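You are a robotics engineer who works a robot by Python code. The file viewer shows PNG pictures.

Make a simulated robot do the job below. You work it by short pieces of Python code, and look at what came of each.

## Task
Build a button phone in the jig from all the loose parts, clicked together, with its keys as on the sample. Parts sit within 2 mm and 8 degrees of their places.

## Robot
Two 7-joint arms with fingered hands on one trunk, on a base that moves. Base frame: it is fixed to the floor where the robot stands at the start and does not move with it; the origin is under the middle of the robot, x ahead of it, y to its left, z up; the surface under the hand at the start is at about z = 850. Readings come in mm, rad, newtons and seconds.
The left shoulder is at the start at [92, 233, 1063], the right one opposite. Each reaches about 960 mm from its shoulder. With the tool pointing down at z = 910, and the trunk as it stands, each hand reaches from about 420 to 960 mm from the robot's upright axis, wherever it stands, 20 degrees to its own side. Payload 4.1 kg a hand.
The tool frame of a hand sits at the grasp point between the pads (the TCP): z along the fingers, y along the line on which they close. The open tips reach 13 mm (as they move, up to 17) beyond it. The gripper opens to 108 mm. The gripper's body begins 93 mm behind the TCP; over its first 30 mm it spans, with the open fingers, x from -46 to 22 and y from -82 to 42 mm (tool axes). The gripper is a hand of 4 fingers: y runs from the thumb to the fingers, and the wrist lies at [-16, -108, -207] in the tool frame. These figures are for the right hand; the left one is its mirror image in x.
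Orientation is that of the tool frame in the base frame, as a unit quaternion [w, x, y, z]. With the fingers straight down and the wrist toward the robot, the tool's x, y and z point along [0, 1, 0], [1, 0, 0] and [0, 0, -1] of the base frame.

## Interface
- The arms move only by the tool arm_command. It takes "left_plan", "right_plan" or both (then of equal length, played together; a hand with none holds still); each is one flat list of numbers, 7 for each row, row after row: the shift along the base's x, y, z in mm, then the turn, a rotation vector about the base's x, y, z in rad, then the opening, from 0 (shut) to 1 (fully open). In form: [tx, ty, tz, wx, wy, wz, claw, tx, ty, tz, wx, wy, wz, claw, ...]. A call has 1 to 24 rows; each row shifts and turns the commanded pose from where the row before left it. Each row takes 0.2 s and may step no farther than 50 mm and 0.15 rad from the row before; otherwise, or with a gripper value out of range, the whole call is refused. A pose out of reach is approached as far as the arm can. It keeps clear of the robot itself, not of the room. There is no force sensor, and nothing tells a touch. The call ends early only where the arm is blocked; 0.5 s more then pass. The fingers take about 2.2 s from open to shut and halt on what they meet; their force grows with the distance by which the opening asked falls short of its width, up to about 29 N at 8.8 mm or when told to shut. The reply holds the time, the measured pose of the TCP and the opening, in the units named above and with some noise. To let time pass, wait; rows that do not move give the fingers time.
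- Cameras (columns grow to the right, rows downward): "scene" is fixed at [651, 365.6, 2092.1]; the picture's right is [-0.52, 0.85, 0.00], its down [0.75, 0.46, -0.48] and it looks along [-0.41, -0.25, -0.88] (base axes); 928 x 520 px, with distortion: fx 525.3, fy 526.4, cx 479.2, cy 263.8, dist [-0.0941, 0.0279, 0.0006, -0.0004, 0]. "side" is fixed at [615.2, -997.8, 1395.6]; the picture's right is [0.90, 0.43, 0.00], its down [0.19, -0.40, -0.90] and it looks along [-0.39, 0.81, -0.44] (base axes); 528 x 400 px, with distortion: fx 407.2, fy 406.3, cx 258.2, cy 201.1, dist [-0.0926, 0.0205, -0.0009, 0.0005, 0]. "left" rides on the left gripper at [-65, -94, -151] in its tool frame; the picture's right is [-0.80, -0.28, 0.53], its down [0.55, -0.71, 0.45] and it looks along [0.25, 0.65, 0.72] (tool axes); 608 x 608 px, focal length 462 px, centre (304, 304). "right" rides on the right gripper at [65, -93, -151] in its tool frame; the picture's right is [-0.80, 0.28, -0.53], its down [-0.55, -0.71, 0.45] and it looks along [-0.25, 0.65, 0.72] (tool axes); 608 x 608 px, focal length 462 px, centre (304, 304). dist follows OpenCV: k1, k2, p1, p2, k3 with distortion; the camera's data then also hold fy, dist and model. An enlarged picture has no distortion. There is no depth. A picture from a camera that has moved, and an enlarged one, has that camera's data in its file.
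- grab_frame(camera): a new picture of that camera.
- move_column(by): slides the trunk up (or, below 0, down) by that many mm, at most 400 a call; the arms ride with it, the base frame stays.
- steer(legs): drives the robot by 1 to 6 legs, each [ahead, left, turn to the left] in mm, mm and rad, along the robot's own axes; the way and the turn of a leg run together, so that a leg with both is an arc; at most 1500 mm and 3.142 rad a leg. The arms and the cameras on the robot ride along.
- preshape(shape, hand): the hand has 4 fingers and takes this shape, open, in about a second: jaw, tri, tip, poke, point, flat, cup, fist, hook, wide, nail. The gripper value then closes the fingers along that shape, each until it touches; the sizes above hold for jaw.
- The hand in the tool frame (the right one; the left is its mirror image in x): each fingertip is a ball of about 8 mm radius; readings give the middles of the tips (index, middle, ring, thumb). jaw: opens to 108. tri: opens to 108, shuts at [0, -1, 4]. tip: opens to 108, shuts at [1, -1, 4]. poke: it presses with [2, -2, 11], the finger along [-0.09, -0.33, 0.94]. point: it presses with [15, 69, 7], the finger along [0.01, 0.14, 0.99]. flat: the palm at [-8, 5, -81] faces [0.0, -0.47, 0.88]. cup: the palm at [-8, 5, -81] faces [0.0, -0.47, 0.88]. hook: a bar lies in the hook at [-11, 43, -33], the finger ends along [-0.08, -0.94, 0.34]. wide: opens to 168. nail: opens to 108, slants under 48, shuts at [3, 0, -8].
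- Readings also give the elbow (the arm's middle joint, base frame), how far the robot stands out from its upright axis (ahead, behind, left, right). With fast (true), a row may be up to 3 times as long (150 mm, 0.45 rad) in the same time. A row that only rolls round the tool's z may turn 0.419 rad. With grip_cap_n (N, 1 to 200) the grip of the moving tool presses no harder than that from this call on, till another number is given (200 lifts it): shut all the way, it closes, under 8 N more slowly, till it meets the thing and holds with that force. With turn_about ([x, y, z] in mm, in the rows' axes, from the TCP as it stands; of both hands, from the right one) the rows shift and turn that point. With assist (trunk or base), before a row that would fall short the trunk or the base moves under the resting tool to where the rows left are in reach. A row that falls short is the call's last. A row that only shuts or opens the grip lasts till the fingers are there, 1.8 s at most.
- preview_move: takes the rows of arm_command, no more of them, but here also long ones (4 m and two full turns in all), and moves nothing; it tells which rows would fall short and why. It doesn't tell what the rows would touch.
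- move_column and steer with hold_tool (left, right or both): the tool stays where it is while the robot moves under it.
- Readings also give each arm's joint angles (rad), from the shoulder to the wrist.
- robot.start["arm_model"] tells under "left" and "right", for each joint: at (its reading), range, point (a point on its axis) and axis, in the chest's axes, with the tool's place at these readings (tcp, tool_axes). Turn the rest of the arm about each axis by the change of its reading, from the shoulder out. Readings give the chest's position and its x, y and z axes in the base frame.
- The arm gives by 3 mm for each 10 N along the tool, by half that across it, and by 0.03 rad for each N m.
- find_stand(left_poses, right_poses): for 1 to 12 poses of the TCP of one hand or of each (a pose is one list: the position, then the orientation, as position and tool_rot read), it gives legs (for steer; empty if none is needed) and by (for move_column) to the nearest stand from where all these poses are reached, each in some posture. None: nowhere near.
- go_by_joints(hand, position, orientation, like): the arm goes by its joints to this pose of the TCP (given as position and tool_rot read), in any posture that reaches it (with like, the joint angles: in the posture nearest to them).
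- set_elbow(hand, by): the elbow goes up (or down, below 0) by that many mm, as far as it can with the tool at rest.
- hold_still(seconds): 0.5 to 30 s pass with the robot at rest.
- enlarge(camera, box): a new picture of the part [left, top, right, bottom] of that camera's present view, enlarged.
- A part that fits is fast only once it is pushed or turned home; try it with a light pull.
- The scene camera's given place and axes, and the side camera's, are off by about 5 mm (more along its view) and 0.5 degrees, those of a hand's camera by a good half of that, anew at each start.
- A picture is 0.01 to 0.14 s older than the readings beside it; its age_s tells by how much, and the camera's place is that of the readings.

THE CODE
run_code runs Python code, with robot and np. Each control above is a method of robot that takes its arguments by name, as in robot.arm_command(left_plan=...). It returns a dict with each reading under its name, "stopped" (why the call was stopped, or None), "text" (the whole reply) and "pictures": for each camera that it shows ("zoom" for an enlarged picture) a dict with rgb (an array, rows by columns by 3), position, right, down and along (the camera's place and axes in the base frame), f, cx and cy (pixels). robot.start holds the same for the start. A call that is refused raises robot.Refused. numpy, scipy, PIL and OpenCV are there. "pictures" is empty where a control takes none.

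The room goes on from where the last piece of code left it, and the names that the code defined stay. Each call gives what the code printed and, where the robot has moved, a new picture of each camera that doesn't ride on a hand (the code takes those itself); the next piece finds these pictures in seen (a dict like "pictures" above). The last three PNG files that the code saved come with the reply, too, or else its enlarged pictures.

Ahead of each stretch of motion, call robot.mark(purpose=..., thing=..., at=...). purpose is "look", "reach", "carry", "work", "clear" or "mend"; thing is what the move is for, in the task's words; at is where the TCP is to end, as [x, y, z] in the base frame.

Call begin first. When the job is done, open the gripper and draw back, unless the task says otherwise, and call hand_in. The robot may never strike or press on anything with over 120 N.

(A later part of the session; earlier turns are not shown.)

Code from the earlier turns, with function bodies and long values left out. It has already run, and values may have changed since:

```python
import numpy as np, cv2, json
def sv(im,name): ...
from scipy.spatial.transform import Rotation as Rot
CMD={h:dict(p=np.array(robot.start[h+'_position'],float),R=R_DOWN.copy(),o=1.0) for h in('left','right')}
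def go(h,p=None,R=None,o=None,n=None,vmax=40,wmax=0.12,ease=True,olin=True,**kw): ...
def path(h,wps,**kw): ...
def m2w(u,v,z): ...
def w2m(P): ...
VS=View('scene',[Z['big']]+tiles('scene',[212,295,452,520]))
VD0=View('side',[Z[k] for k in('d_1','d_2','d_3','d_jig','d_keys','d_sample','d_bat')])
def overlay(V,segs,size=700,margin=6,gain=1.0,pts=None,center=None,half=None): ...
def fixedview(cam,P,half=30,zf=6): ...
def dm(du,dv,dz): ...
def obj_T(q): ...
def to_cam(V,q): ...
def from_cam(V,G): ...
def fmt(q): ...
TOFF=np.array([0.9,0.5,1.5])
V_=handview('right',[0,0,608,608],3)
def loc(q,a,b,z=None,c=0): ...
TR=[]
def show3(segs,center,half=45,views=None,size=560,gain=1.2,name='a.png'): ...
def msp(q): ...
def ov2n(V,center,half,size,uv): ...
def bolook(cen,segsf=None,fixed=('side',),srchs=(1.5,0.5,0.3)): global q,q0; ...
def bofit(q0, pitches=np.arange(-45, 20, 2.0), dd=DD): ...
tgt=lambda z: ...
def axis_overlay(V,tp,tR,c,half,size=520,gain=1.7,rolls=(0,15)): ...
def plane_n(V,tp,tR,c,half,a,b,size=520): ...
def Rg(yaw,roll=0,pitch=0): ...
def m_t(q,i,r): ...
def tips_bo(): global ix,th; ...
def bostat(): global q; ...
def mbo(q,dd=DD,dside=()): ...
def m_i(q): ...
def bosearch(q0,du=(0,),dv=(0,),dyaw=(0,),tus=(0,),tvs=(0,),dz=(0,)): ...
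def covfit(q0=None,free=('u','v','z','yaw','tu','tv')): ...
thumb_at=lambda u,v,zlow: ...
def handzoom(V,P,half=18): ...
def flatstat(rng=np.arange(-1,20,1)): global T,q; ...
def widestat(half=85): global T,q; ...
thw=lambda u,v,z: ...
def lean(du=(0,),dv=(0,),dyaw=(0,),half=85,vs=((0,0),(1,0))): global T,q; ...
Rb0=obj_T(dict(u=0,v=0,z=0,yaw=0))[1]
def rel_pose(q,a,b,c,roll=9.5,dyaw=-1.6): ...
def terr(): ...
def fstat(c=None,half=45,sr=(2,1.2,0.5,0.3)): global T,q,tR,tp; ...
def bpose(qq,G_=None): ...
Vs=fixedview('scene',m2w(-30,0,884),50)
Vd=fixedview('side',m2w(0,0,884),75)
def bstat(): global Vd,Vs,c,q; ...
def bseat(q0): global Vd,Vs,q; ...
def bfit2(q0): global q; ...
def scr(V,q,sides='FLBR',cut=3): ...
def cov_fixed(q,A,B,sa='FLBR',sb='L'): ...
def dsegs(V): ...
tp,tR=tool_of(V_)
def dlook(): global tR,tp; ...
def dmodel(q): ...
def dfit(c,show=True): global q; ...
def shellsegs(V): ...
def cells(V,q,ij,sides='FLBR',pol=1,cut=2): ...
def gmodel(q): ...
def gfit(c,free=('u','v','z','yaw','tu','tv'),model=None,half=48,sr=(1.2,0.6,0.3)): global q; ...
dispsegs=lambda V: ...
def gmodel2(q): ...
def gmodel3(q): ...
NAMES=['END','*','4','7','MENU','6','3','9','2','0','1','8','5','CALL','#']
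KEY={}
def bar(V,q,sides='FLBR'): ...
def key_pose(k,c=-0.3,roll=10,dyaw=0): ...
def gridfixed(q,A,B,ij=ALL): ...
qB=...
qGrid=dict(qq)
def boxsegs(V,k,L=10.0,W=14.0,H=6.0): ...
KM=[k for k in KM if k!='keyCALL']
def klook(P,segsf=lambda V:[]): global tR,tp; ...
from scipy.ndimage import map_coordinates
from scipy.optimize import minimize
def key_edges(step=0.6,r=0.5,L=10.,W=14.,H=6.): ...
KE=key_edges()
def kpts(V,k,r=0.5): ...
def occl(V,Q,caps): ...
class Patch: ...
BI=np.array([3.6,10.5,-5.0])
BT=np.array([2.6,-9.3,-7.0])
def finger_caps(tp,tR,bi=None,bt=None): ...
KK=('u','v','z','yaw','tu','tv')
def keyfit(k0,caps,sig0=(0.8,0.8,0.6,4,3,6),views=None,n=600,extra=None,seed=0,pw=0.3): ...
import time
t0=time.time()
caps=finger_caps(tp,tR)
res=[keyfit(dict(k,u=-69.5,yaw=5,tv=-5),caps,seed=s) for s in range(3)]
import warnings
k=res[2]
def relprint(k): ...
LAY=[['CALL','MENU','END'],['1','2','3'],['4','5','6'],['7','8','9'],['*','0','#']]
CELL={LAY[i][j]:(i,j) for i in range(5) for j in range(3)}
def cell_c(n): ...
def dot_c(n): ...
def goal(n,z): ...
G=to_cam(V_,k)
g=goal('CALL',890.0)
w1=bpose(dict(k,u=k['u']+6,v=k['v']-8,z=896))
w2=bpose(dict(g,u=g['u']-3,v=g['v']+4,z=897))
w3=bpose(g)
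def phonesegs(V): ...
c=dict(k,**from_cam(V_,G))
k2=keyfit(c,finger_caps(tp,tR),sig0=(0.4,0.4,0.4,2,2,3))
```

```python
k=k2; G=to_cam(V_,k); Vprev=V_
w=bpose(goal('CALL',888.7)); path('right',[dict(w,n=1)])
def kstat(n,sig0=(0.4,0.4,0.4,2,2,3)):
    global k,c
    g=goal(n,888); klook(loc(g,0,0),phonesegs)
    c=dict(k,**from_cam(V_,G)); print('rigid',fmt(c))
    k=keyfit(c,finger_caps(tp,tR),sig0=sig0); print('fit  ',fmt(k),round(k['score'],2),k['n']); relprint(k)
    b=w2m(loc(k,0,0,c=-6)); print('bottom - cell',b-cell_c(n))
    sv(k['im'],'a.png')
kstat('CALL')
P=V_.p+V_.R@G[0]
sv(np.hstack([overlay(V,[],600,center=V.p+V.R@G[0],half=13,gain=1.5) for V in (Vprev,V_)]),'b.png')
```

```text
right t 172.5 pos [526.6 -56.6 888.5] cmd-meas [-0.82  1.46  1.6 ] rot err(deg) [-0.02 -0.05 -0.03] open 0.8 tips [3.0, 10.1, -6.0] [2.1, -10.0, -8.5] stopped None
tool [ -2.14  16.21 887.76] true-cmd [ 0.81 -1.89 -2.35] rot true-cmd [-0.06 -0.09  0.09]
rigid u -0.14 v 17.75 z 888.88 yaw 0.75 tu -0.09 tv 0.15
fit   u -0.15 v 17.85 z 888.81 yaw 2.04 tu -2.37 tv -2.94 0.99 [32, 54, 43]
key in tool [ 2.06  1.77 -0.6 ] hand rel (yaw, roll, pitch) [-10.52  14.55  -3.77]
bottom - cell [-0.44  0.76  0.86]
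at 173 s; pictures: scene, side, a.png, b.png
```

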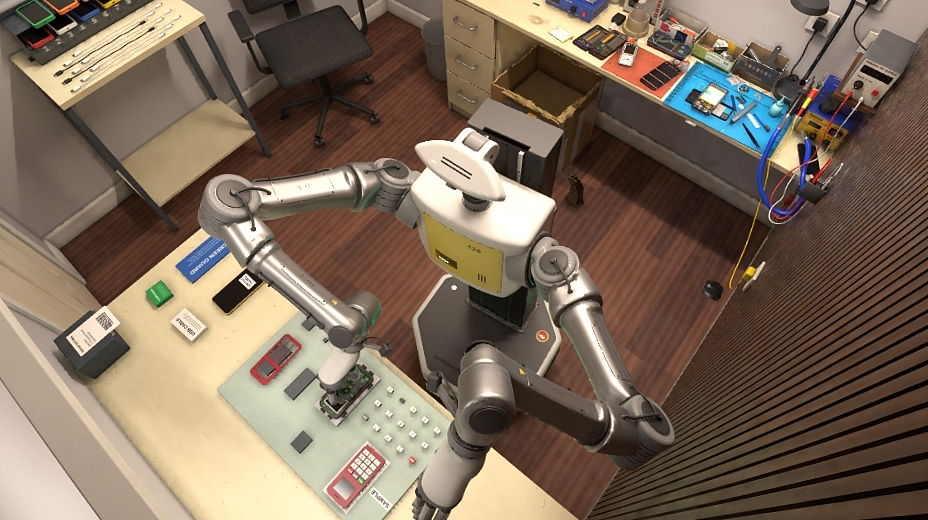

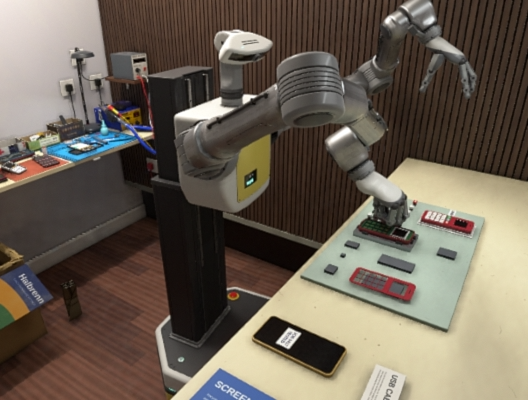

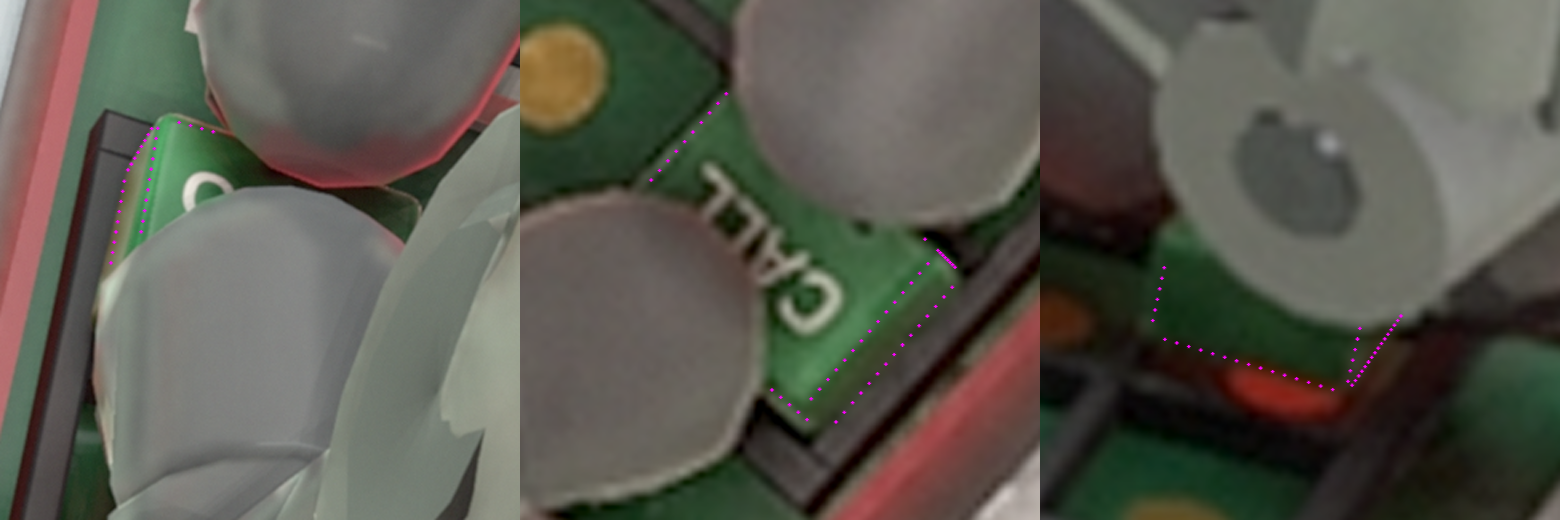

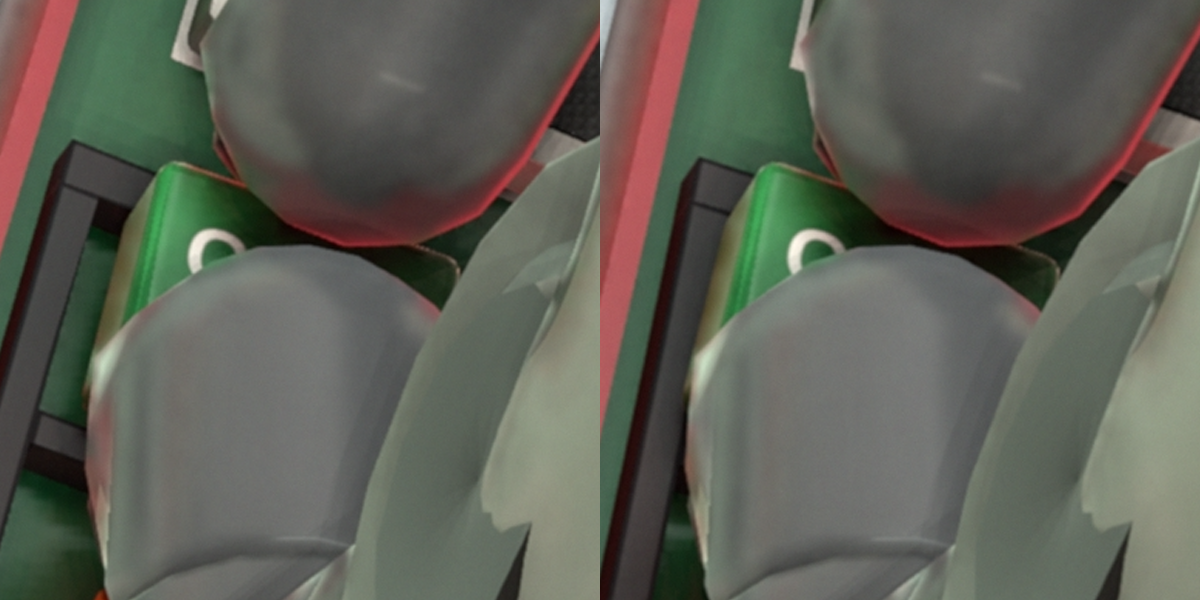

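```python
np.set_printoptions(precision=2,suppress=True,linewidth=200)
am=robot.start['arm_model']['right']; print(am)
prev=None
for i,t in enumerate(TR):
    c_,tr_,cR,tR_,j,rd=t; e=tr_-c_; re=np.degrees(Rot.from_matrix(tR_@cR.T).as_rotvec())
    if prev is not None:
        d=c_-prev[0]
        if 0<np.linalg.norm(d)<12: print(i,'d',d,'dR',np.degrees(Rot.from_matrix(cR@prev[2].T).as_rotvec()).round(1),'de',e-pe,'dre',re-pre,'dj',((np.array(j)-np.array(prev[4]))*1000).round().astype(int))
    prev=t; pe=e; pre=re
```

```text
{'at': [1.37584, 1.29224, -0.52604, 1.82509, -1.73329, 1.78809, -2.36824], 'range': [[-1.15192, 2.96706], [-0.40143, 2.56563], [-2.56563, 2.56563], [0.03491, 2.51327], [-2.86234, 2.86234], [-2.00713, 2.00713], [-3.00197, 3.00197]], 'point': [[65.9, -165.5, 0.6], [87.2, -233.9, 17.4], [148.7, -329.3, 34.5], [310.5, -536.7, 94.9], [376.3, -486.1, 167.5], [435.3, -286.3, 273.6], [468.7, -286.3, 229.8]], 'axis': [[-0.0012, -0.9553, 0.2957], [-0.1901, -0.2901, -0.9379], [0.5358, -0.8312, 0.1485], [-0.616, -0.2646, 0.742], [0.4241, 0.6823, 0.5954], [-0.5554, 0.7153, -0.4241], [0.6071, 0.0002, -0.7947]], 'slides': [False, False, False, False, False, False, False], 'tcp': [544.9, -270.1, 67.3], 'tool_axes': [[-0.0004, 1.0, -0.0001], [1.0, 0.0004, 0.0066], [0.0066, -0.0001, -1.0]]}
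1 d [ 0.1  1.2 -4.8] dR [0. 0. 0.] de [-0.33 -0.    0.22] dre [-0.03  0.02 -0.01] dj [-7 -9 -3 -2 -9  0  8]
2 d [0.3 0.2 5. ] dR [0. 0. 0.] de [-0.54 -0.73 -0.18] dre [ 0.04 -0.05 -0.  ] dj [ 5  7  5  0  9  2 -8]
3 d [  1.28  -2.4  -10.52] dR [0. 0. 0.] de [1.26 0.17 3.44] dre [ 0.06 -0.09 -0.  ] dj [-16   0  -7   2 -21  -5   5]
5 d [ 0.   1.6 -6.6] dR [0. 0. 0.] de [ 0.52 -1.04 -0.28] dre [ 0.03  0.02 -0.04] dj [-17 -10  -3   2 -21   2  18]
6 d [-0.5  1.   0. ] dR [0. 0. 0.] de [-0.14  0.77  0.98] dre [-0.02 -0.03  0.03] dj [ 3 -5  3  0  3  4  3]
9 d [ 1.5  -0.25 -2.3 ] dR [0. 0. 0.] de [ 0.21  0.08 -0.54] dre [ 0.   -0.01 -0.03] dj [-5 -2 -2 -4 -7 -2  0]
10 d [ 0.   0.  -1.6] dR [0. 0. 0.] de [ 0.88 -0.11  0.22] dre [ 0.01 -0.02  0.02] dj [-4 -2 -1 -3 -3 -3  0]
11 d [-0.5  0.  -3.5] dR [0. 0. 0.] de [0.43 0.03 2.43] dre [ 0.02 -0.17  0.01] dj [-1  0  0  2 -7  0  3]
12 d [0.  0.  3.8] dR [0. 0. 0.] de [ 0.18 -0.09 -3.57] dre [-0.01  0.1   0.07] dj [ 0  2  0 -2  3  0 -3]
13 d [0.  0.  1.5] dR [0. 0. 0.] de [-0.25 -0.01 -0.36] dre [-0.04  0.07 -0.08] dj [ 1  0  1  0  4  2 -2]
16 d [ 0.   0.  -0.5] dR [0. 0. 0.] de [1.46 0.06 0.61] dre [-0.03 -0.01 -0.03] dj [-1 -2  0 -5 -2  0 -4]
20 d [ 0.7  0.  -6.2] dR [0. 0. 0.] de [ 0.71 -0.82  0.6 ] dre [ 0.02 -0.02 -0.03] dj [-9 -3 -1 -3 -7 -7  2]
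21 d [-0.5  0.2 -0.3] dR [0. 0. 0.] de [ 0.31 -0.23  0.7 ] dre [ 0.01  0.   -0.  ] dj [0 0 0 0 0 0 0]
22 d [0. 0. 6.] dR [0. 0. 0.] de [ 0.02  0.08 -0.45] dre [ 0.05 -0.04  0.  ] dj [ 7  5  3  0  5  9 -6]
25 d [-0.   0.8 -5.2] dR [0. 0. 0.] de [-1.01 -1.6  -0.78] dre [-0.05 -0.01 -0.05] dj [-9 -3 -3  3 -5 -7  8]
27 d [ 2.3 -2.3 -5.8] dR [0.  0.  1.8] de [ 0.54 -0.01 -0.07] dre [ 0.23 -0.23  0.09] dj [ -7   7  -2  12 -26 -19 -17]
28 d [ 0.  0. -6.] dR [0. 0. 0.] de [-0.36 -0.05  0.52] dre [-0.04 -0.02 -0.04] dj [-9 -5 -2  0 -6 -5  8]
29 d [ 0.   0.  -2.4] dR [0. 0. 0.] de [ 0.1  -0.04  1.08] dre [ 0.   -0.02 -0.01] dj [-5 -2  0 -2 -3 -2 -1]
31 d [0.  0.  6.5] dR [0. 0. 0.] de [ 0.84  0.51 -1.78] dre [ 0.08 -0.    0.04] dj [ 9  5  4  0  5  6 -7]
34 d [-2.32  1.19 -2.3 ] dR [ 0.4  2.  -4.3] de [ 0.05 -1.37  1.  ] dre [-0.34 -0.13  0.15] dj [-16 -14   3 -45  47  31  18]
40 d [ 1.  -2.  -4.5] dR [0. 0. 0.] de [ 0.81 -2.17 -0.24] dre [-0.56  0.09 -0.08] dj [-9 -1 -4 -5 -9  3 -2]
41 d [-0.  4.  0.] dR [0. 0. 0.] de [0.85 0.05 0.01] dre [-0.31  0.06 -0.02] dj [  0 -13   0 -14   4   7  -1]
44 d [-0.3  1.  -9. ] dR [-0.1 -0.6  0.8] de [ 0.07 -0.55 -0.08] dre [-0.11 -0.01  0.06] dj [ -5 -12 -17  12 -37 -14  26]
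45 d [ 0.3  0.8 -0.5] dR [0. 0. 0.] de [-0.24  0.54  0.58] dre [-0.06 -0.05  0.  ] dj [ 0 -4  1  0 -1  2  2]
49 d [  1.31   0.46 -10.9 ] dR [0.  0.  0.4] de [ 0.51 -0.35  0.67] dre [-0.11  0.03  0.04] dj [-15  -7  -4  -3 -13 -14   0]
50 d [-0.4   0.6  -2.67] dR [0. 0. 0.] de [-0.63  0.67 -0.1 ] dre [-0.04  0.04  0.02] dj [-4 -5  0  2 -1 -2  5]
55 d [0.35 0.85 0.2 ] dR [0. 0. 0.] de [ 0.93 -0.31 -0.02] dre [ 0.01  0.04 -0.  ] dj [ 0  0  0 -5  0  2 -5]
56 d [-0.8   0.15 -3.1 ] dR [0. 0. 0.] de [0.23 0.3  1.29] dre [-0.01 -0.01  0.01] dj [-2 -3 -1  2 -2 -2  3]
57 d [-0.25 -0.3   1.5 ] dR [0. 0. 0.] de [ 0.73  0.53 -0.53] dre [-0.11 -0.15 -0.05] dj [ 3  0  0  1 -1  2  7]
60 d [ 0.   -0.75 -6.7 ] dR [0. 0. 0.] de [-0.17 -2.1   1.74] dre [-0.27  0.12  0.07] dj [-12  -4  -5   2 -12  -7   5]
61 d [-0.   0.7  6. ] dR [0. 0. 0.] de [0.61 0.17 0.12] dre [ 0.04 -0.04  0.01] dj [ 11   7   7  -4  11  10 -10]
63 d [ 0.71 -0.1  -4.6 ] dR [-0.2 -3.  -0. ] de [-0.22  0.26  0.3 ] dre [-0.06 -0.14  0.1 ] dj [  7  -5  -5  33 -31 -26  61]
64 d [0.  0.  4.5] dR [0.6 3.7 0.7] de [ 0.4  -0.16 -1.  ] dre [-0.05  0.02  0.04] dj [-10  10  11 -33  26  23 -80]
65 d [-0.6 -0.4 -9.3] dR [0.5 3.  1. ] de [0.87 0.16 3.25] dre [-0.15 -0.04 -0.18] dj [-23  -3   3 -28  10  10 -60]
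67 d [-0.2  0.7 -8. ] dR [0. 0. 0.] de [ 0.58  0.49 -0.17] dre [-0.06 -0.16  0.02] dj [ -2 -12 -24  -4  14 -23   5]
68 d [0. 0. 7.] dR [0. 0. 0.] de [ 0.09 -0.57 -0.65] dre [0.1  0.04 0.03] dj [ 9  5  4  0  2  7 -7]
70 d [ 0.57 -1.46 -4.98] dR [-0.1 -0.8  0.3] de [ 0.71 -0.89  0.  ] dre [0.17 0.14 0.24] dj [ -5   2  -5  14 -19 -12  10]
71 d [-0.5   0.75  0.1 ] dR [0. 0. 0.] de [-0.05  0.26 -0.41] dre [ 0.01 -0.02  0.01] dj [ 0 -4  2 -2  2  0  2]
72 d [-1.  0.  5.] dR [1.7 8.8 0.7] de [ 0.92 -0.25  1.22] dre [-0.14 -0.12 -0.31] dj [ -35   37   24  -70   72   41 -167]
75 d [-1.69  2.46 -7.25] dR [0. 0. 0.] de [-0.83 -0.11  0.43] dre [ 0.01 -0.06 -0.05] dj [ -7 -20  -2   2 -14   5  21]
76 d [0.2 0.2 8. ] dR [0. 0. 0.] de [0.41 0.01 0.45] dre [ 0.   -0.03  0.  ] dj [ 10  13   9  -4  19   2 -19]
78 d [ 0.12  0.75 -0.85] dR [ 1.4 -0.7 -3.7] de [-0.3   1.04  0.18] dre [0.15 0.09 0.1 ] dj [ -3 -15   8   5  -9  35  84]
at 173 s; pictures: none, as the robot has not moved
```

```python
k=dict(k,**{a:(k[a]+c[a])/2 for a in KK}); G=to_cam(V_,k)
g=goal('CALL',887.2); w=bpose(dict(g,tu=k['tu']/2,tv=k['tv']/2)); path('right',[dict(w,n=1)])
kstat('CALL')
```

```text
right t 173.1 pos [527.1 -57.8 886.6] cmd-meas [-1.18  1.58  1.82] rot err(deg) [-0.08 -0.15 -0.09] open 0.9 tips [3.0, 10.1, -6.0] [2.1, -10.0, -8.5] stopped None
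tool [ -1.6   14.84 886.26] true-cmd [ 1.05 -2.22 -2.16] rot true-cmd [0.14 0.13 0.08]
rigid u 0.40 v 16.38 z 887.39 yaw 0.65 tu -0.86 tv -0.53
fit   u 0.55 v 16.48 z 887.45 yaw 1.01 tu -0.74 tv -2.59 1.01 [31, 53, 42]
key in tool [ 2.15  1.92 -0.68] hand rel (yaw, roll, pitch) [-10.2   14.83  -2.46]
bottom - cell [ 0.42 -0.57 -0.5 ]
at 173 s; pictures: scene, side, a.png
```

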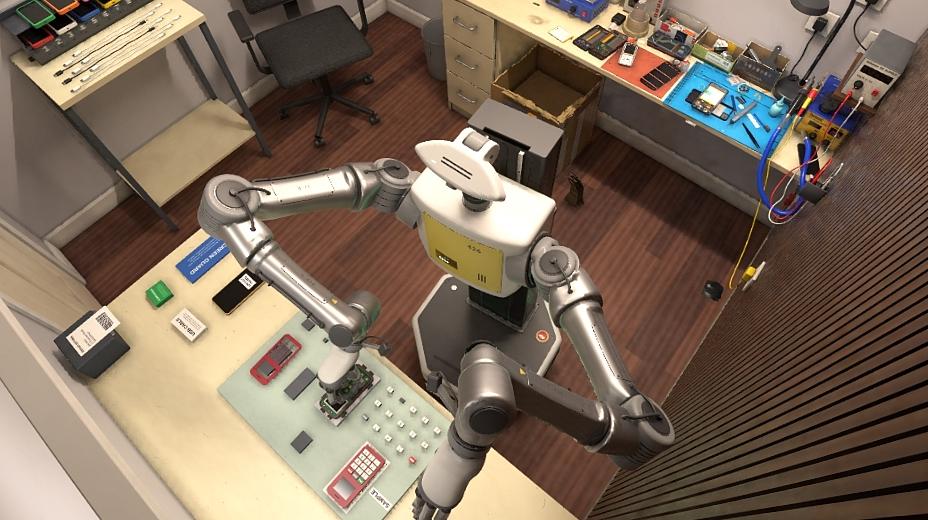

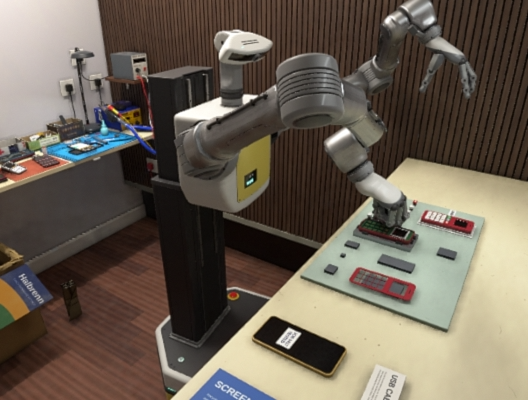

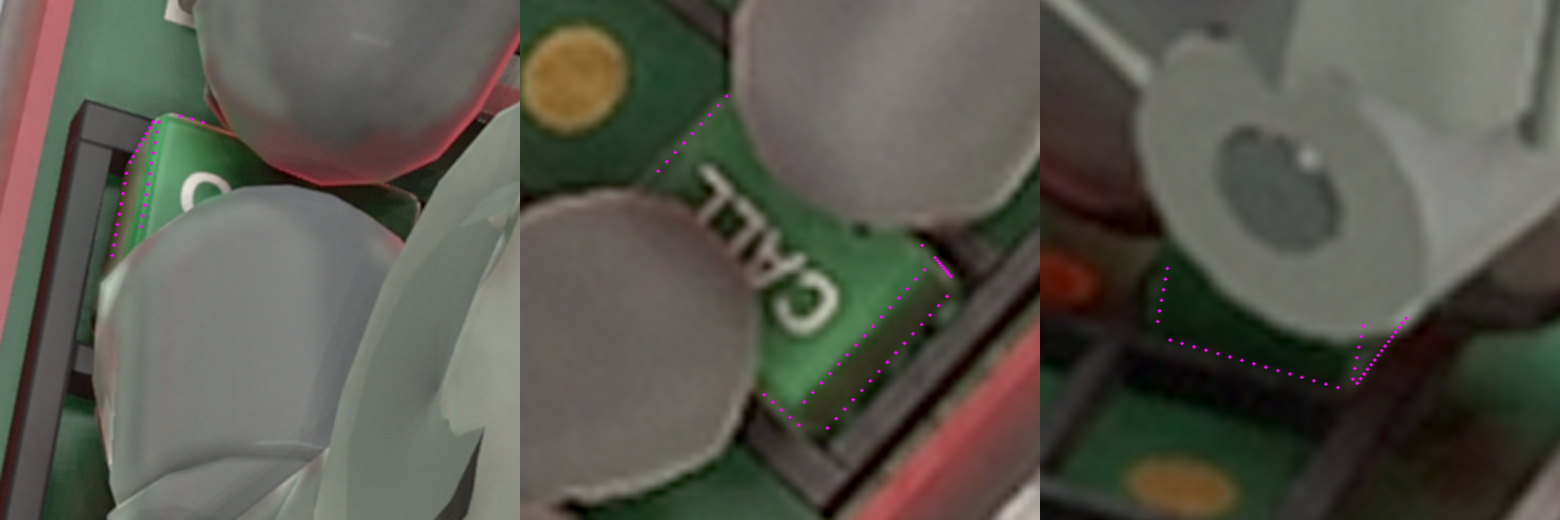

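```python
p0=CMD['right']['p'].copy()
path('right',[dict(p=p0+dm(-0.2,0.35,-0.4),n=1),dict(n=1)])
robot.mark(purpose='clear',thing='CALL key',at=[float(x) for x in p0+dm(-5,0,4)])
path('right',[dict(o=5/108,n=1,olin=False),dict(p=p0+dm(-0.2,0.35,4.2),n=1)])
g=goal('CALL',886.9); klook(loc(g,0,0),phonesegs)
T=(V_.tips+TOFF); print(V_.open,T[0],T[3])
k=keyfit(g,finger_caps(tp,tR,T[0],T[3]),sig0=(0.4,0.4,0.5,2,3,3)); print('fit  ',fmt(k),round(k['score'],2),k['n']); print(w2m(loc(k,0,0,c=-6))-cell_c('CALL'))
sv(k['im'],'a.png')
```

```text
right t 173.6 pos [525.9 -57.4 885.8] cmd-meas [-0.13  1.56  2.22] rot err(deg) [-0.01 -0.24 -0.1 ] open 0.9 tips [3.0, 10.1, -6.0] [2.1, -10.0, -8.5] stopped None
right t 174.9 pos [525.7 -58.3 891.2] cmd-meas [0.07 2.46 1.42] rot err(deg) [-0.01 -0.24 -0.1 ] open 5.2 tips [3.3, 10.5, -7.2] [1.9, -12.2, -7.3] stopped None
tool [ -2.01  14.94 889.54] true-cmd [ 0.84 -2.46 -3.08] rot true-cmd [0.05 0.21 0.  ]
5.2 [ 4.2 11.  -5.7] [  2.8 -11.7  -5.8]
fit   u -0.31 v 16.86 z 885.98 yaw -0.50 tu 3.78 tv -4.69 1.17 [36, 67, 53]
[ 0.02 -0.41 -1.95]
at 175 s; pictures: scene, side, a.png
```

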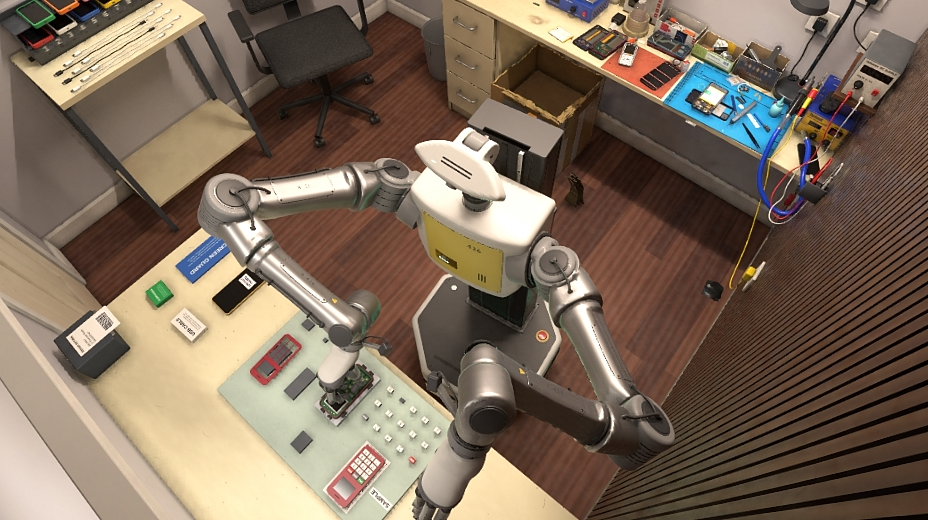

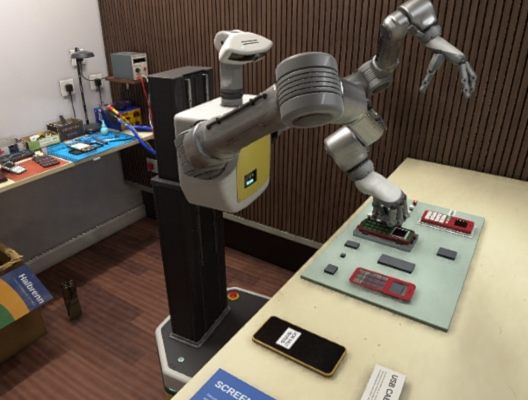

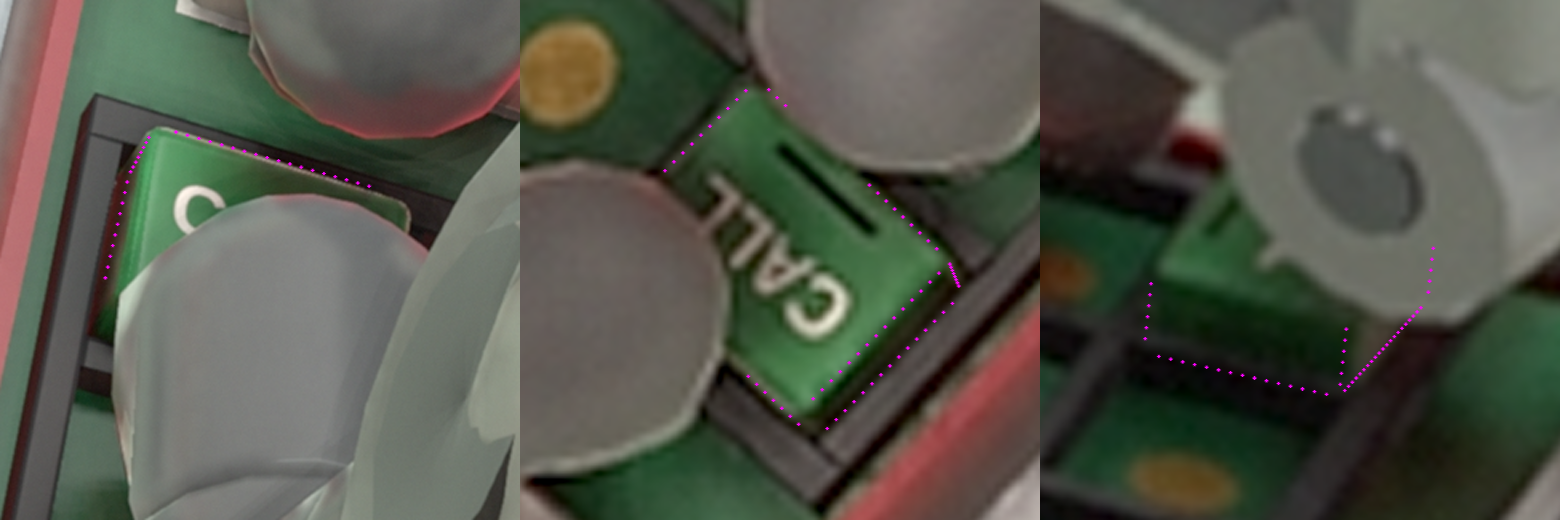

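```python
def seatfit(n,z,views=None,sig0=(0.4,0.4,0.7,2,1,1),k0=None):
    T=(V_.tips+TOFF); g=k0 or goal(n,z)
    kk=keyfit(dict(g,z=z,tu=0,tv=0),finger_caps(tp,tR,T[0],T[3]),sig0=sig0,views=views or (V_,Vs),extra=lambda V,Q:KE[:,2]>-2.5,pw=0.6)
    print('seat ',fmt(kk),round(kk['score'],2),kk['n'],'- cell',w2m(loc(kk,0,0))-cell_c(n)); return kk
ks=seatfit('CALL',886.6); im0=ks['im']
NT=np.array([2.5,8.2,1.3])
def press_pose(n,ks,yaw=-6):
    Rh=Rg(yaw,6,4); return m2w(ks['u'],ks['v'],886.9)-Rh@NT,Rh
pp,Rp=press_pose('CALL',ks); e=terr()+dm(0,0,0.8)
robot.mark(purpose='work',thing='CALL key',at=[float(x) for x in pp+[0,0,-3]])
path('right',[dict(p=pp-e+[0,0,1.8],R=Rp,n=2),dict(p=pp-e+[0,0,-6],n=3,ease=False),dict(n=1)],grip_cap_n=200)
klook(loc(g,0,0),phonesegs); print('pp',w2m(pp),V_.tips[[0,3]])
ks2=seatfit('CALL',885.8,k0=ks)
sv(np.vstack([im0,ks2['im']]),'a.png')
show3([],loc(g,-4,0),20,size=500,gain=1.6,name='b.png')
```

```text
seat  u -0.15 v 16.94 z 886.05 yaw 0.69 tu -0.57 tv -0.34 1.59 [33, 41] - cell [-0.21  0.16  4.09]
right t 176.5 pos [520.5 -56.2 886. ] cmd-meas [-1.1   1.53 -1.22] rot err(deg) [ 0.06  0.22 -0.23] open 4.2 tips [3.5, 7.8, -9.6] [1.9, -12.2, -7.3] stopped None
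tool [ -7.78  15.54 885.06] true-cmd [ 1.54 -2.1   0.29] rot true-cmd [-0.11 -0.18  0.22]
pp [ -8.49  15.18 888.5 ] [[  3.5   7.8  -9.6]
 [  1.9 -12.2  -7.3]]
seat  u -0.32 v 17.08 z 885.89 yaw 3.58 tu -0.49 tv -1.03 1.19 [36, 22] - cell [-0.38  0.3   3.93]
at 177 s; pictures: scene, side, a.png, b.png
```

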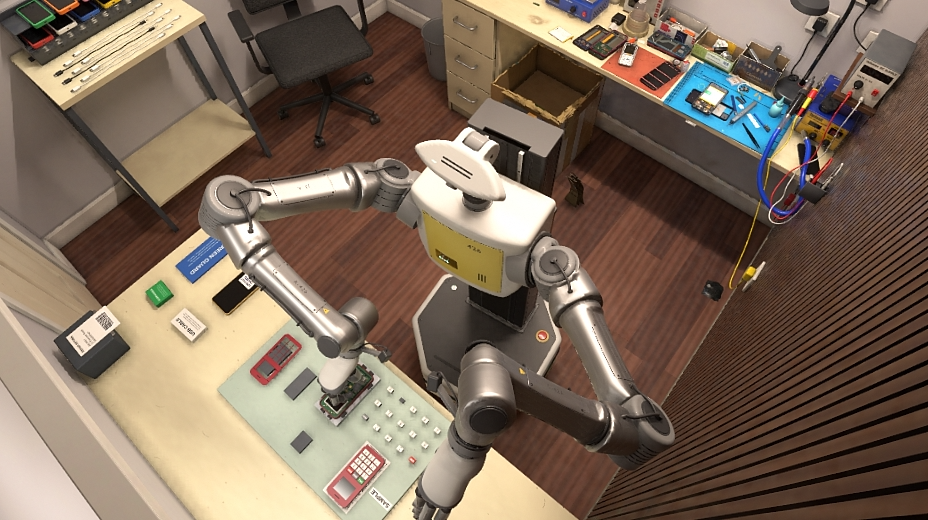

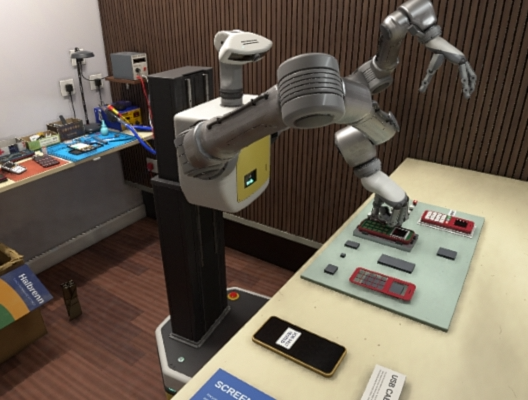

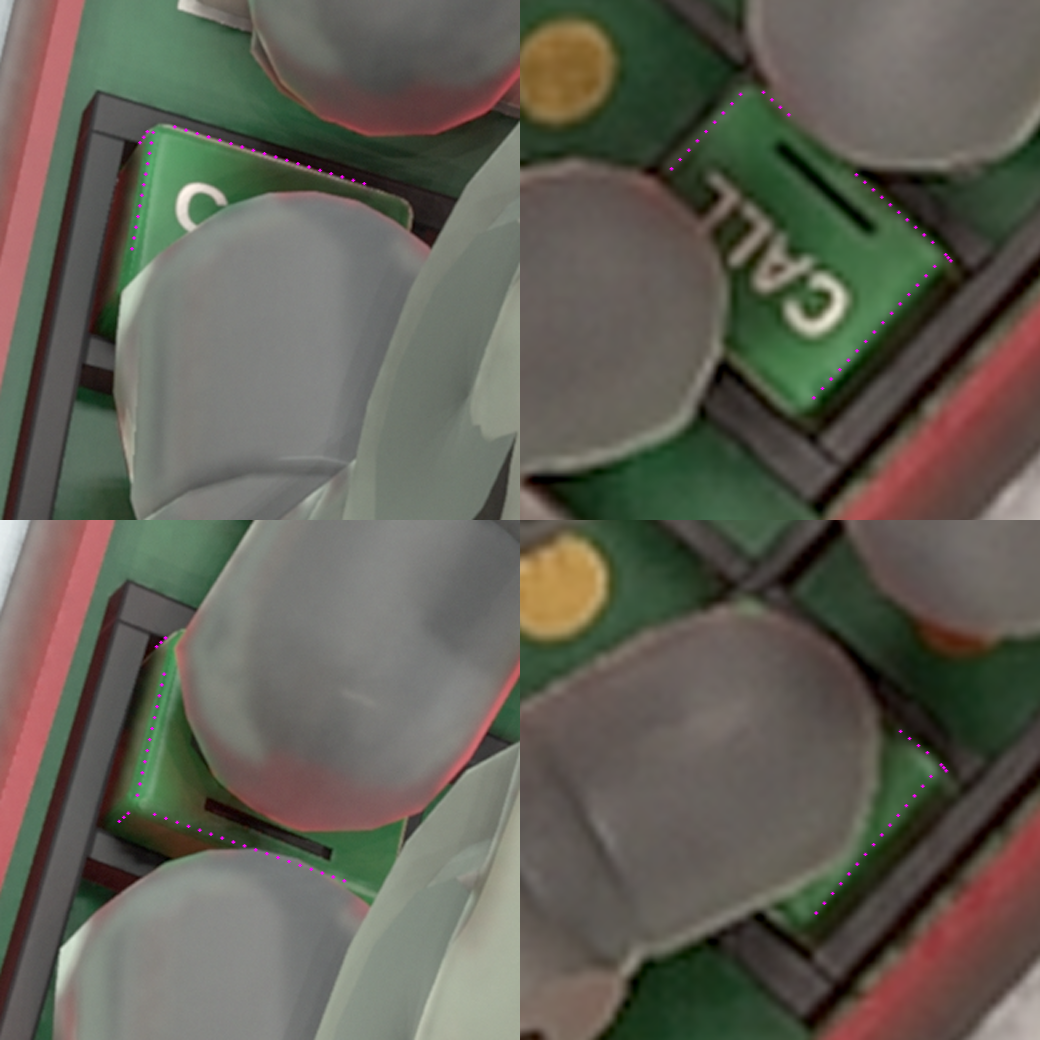

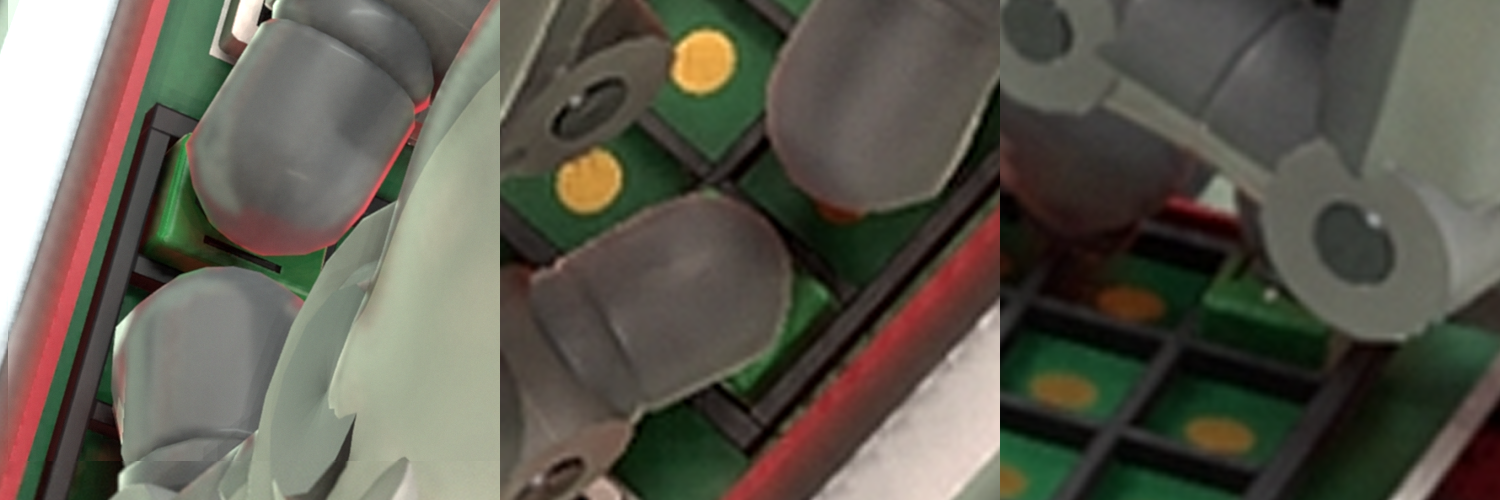

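```python
PC=np.array([2.0,1.2,0])
def key_pose(k,c=-0.3,roll=10,dyaw=-3):
    Rh=Rg(k['yaw']+dyaw,roll); return m2w(k['u'],k['v'],k['z']+c)-Rh@PC,Rh
EK=dm(1.2,-2.5,-1.7)
pk,Rk=key_pose(KEY['1'])
p0=CMD['right']['p'].copy()
robot.mark(purpose='reach',thing='key 1',at=[float(x) for x in pk])
path('right',[dict(p=p0+dm(-1,3,16),n=2),dict(p=pk-EK+dm(2,-8,20),R=Rk,o=8/108,n=7),dict(p=pk-EK+dm(0,0,5),n=2)],grip_cap_n=4)
KM=[x for x in KM if x!='key1']
klook(loc(KEY['1'],0,0)); print('target',w2m(pk))
Vs2=fixedview('scene',m2w(-15,0,884),50); Vd2=fixedview('side',m2w(-15,0,884),50)
g=goal('CALL',885.6)
sv(np.hstack([overlay(V,boxsegs(V,g),600,center=loc(g,0,0),half=14,gain=1.5) for V in (Vs2,Vd2)]+[overlay(V_,boxsegs(V_,KEY['1']),600,center=loc(KEY['1'],0,0),half=20,gain=1.2)]),'a.png')
```

```text
right t 179.4 pos [487.3 158.4 875. ] cmd-meas [ 0.32 -1.13  2.85] rot err(deg) [ 0.21 -0.04  0.04] open 6.0 tips [3.8, 12.0, -7.1] [0.6, -12.3, -8.4] stopped None
tool [-71.17 221.6  874.79] true-cmd [ 0.43 -1.1  -3.06] rot true-cmd [-0.24  0.15 -0.16]
target [-70.4  220.2  871.15]
at 179 s; pictures: scene, side, a.png
```

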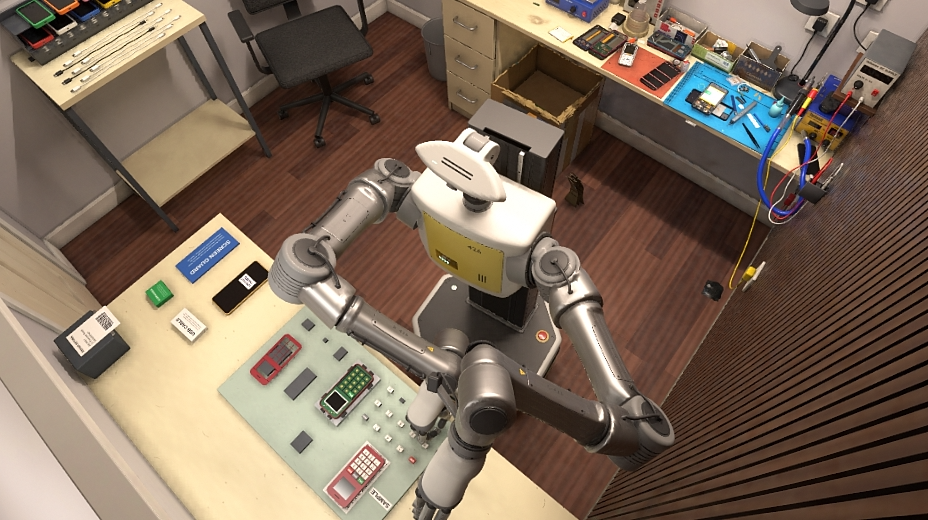

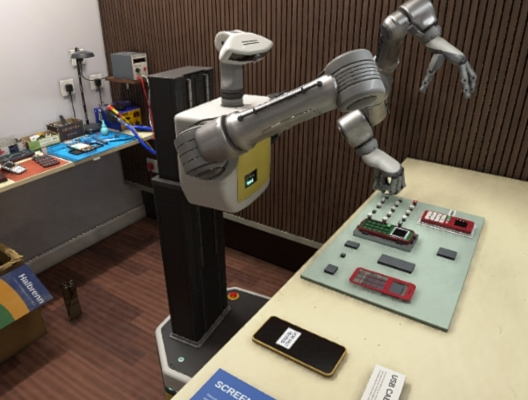

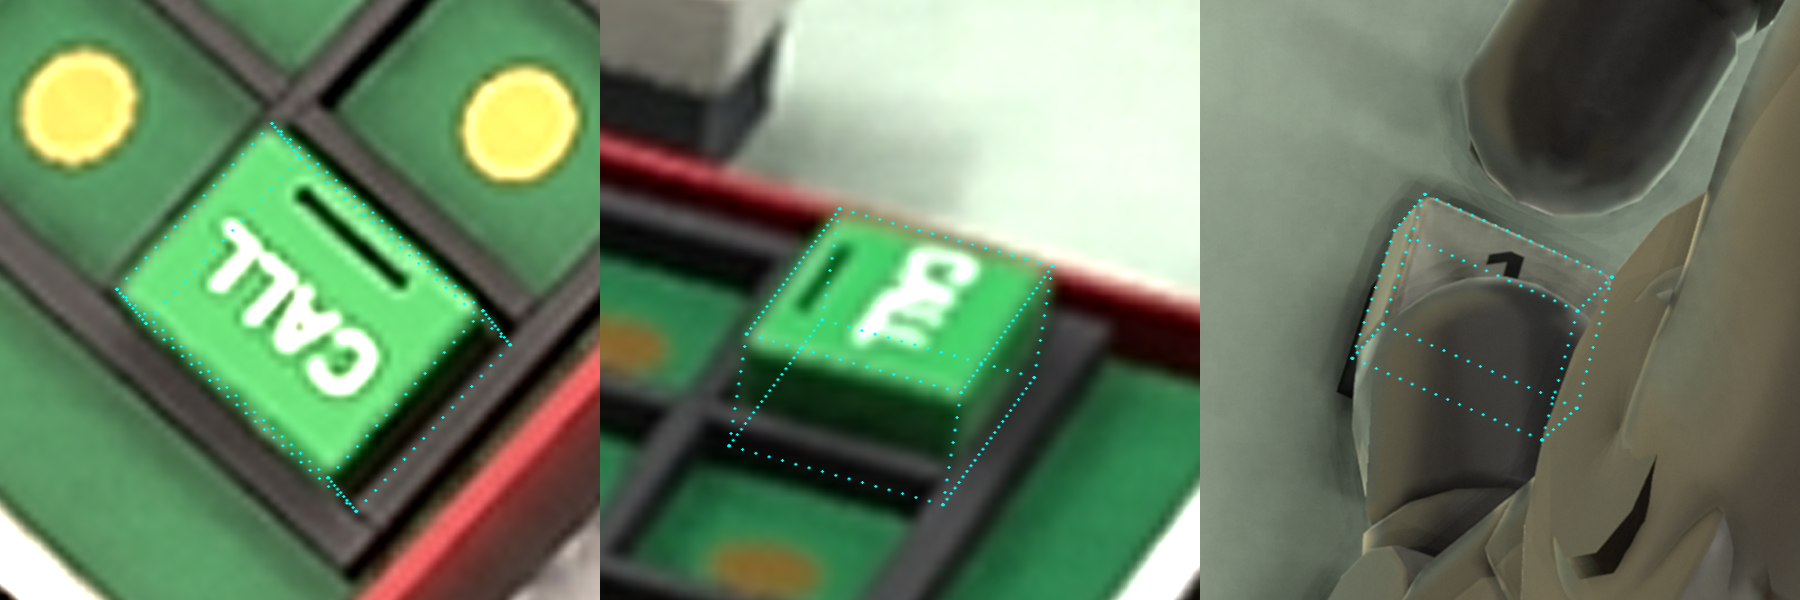

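```python
LZ=0.3  # label plane over the box top
_a,_b=np.meshgrid(np.arange(-4.4,4.41,0.2),np.arange(-6.2,6.21,0.2),indexing='ij'); LP=np.c_[_a.ravel(),_b.ravel(),np.full(_a.size,LZ)]
def lsample(pt,k,blur):
    p,R=obj_T(k); a=pt.px(LP@R.T+p)
    if not hasattr(pt,'gr'): pt.gr={}
    if blur not in pt.gr: pt.gr[blur]=cv2.GaussianBlur(np.clip(pt.im,0,255).mean(-1),(0,0),max(blur/pt.res,0.3))
    return map_coordinates(pt.gr[blur],[a[:,1],a[:,0]],order=1,mode='nearest')
TPL={}
for n in NAMES: TPL[n]={'scene':lsample(Patch(VS,loc(KEY[n],0,0)),KEY[n],0.15),'side':lsample(Patch(VD0,loc(KEY[n],0,0)),KEY[n],0.15)}
def hpf(x,m):
    x=x.reshape(_a.shape); m=m.reshape(_a.shape).astype(np.float32); lo=cv2.GaussianBlur((x*m).astype(np.float32),(0,0),6)/(cv2.GaussianBlur(m,(0,0),6)+1e-6); return ((x-lo)/(lo+20)*m).ravel()
def labelfit(n,k0,views,caps=None,free=('u','v','z','yaw'),span=(0.5,0.5,0.8,2),verbose=True):
    PT=[Patch(V,loc(k0,0,0)) for V in views]; p,R=obj_T(k0); Q=LP@R.T+p
    M=[~occl(V,Q,caps) if caps else np.ones(len(Q),bool) for V in views]
    M=[m&(LP[:,1]>-4.5) if V.cam=='right' else m for m,V in zip(M,views)]
    TT=[hpf(TPL[n]['side' if V.cam=='side' else 'scene'],m) for V,m in zip(views,M)]
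    def nccs(x):
        k=dict(k0,**dict(zip(free,x))); o=[]
        for pt,m,t in zip(PT,M,TT):
            s=hpf(lsample(pt,k,0.3 if pt.V.cam=='right' else 0.15),m); o.append(s@t/(np.linalg.norm(s)*np.linalg.norm(t)+1e-9))
        return o
    x0=np.array([k0[a] for a in free]); rng=np.random.default_rng(0); X=x0+rng.normal(size=(150,len(free)))*span[:len(free)]; X[0]=x0
    x=X[np.argmax([sum(nccs(a)) for a in X])]; u=np.array([1,1,1,8.,8,8])[:len(free)]
    r=minimize(lambda y:-sum(nccs(x+y*u)),np.zeros(len(free)),method='Nelder-Mead',options=dict(initial_simplex=np.vstack([np.zeros(len(free)),np.eye(len(free))*0.2]),xatol=0.005,fatol=1e-5,maxfev=500)); x=x+r.x*u
    k=dict(k0,**dict(zip(free,map(float,x)))); k['ncc']=np.round(nccs(x),2)
    if verbose: print('label',n,fmt(k),k['ncc'],[int(m.sum()) for m in M],'- cell',(w2m(loc(k,0,0))-cell_c(n))[:2] if n in CELL else '')
    return k
PLACED={}
PLACED['CALL']=labelfit('CALL',goal('CALL',885.6),(Vs2,Vd2))
e=terr()
go('right',p=pk-e+dm(-0.3,0,-0.3),n=1)
klook(loc(KEY['1'],0,0)); print('target',w2m(pk))
show3([s for V in (V_,Vs,Vd) for s in boxsegs(V,KEY['1'])],loc(KEY['1'],0,0,c=0),16,size=500,gain=1.5)
```

```text
label CALL u 0.20 v 16.83 z 885.46 yaw -0.38 tu 0.00 tv 0.00 [0.99 0.96] [2835, 2835] - cell [0.14 0.05]
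right t 179.9 pos [488.1 155.9 871.7] cmd-meas [-0.22 -0.09  2.22] rot err(deg) [ 0.12 -0.11  0.03] open 6.0 tips [3.8, 12.0, -7.1] [0.6, -12.3, -8.4] stopped None
tool [-70.08 220.63 870.96] true-cmd [ 1.05 -0.66 -2.95] rot true-cmd [-0.16  0.2  -0.16]
target [-70.4  220.2  871.15]
at 180 s; pictures: scene, side, a.png
```

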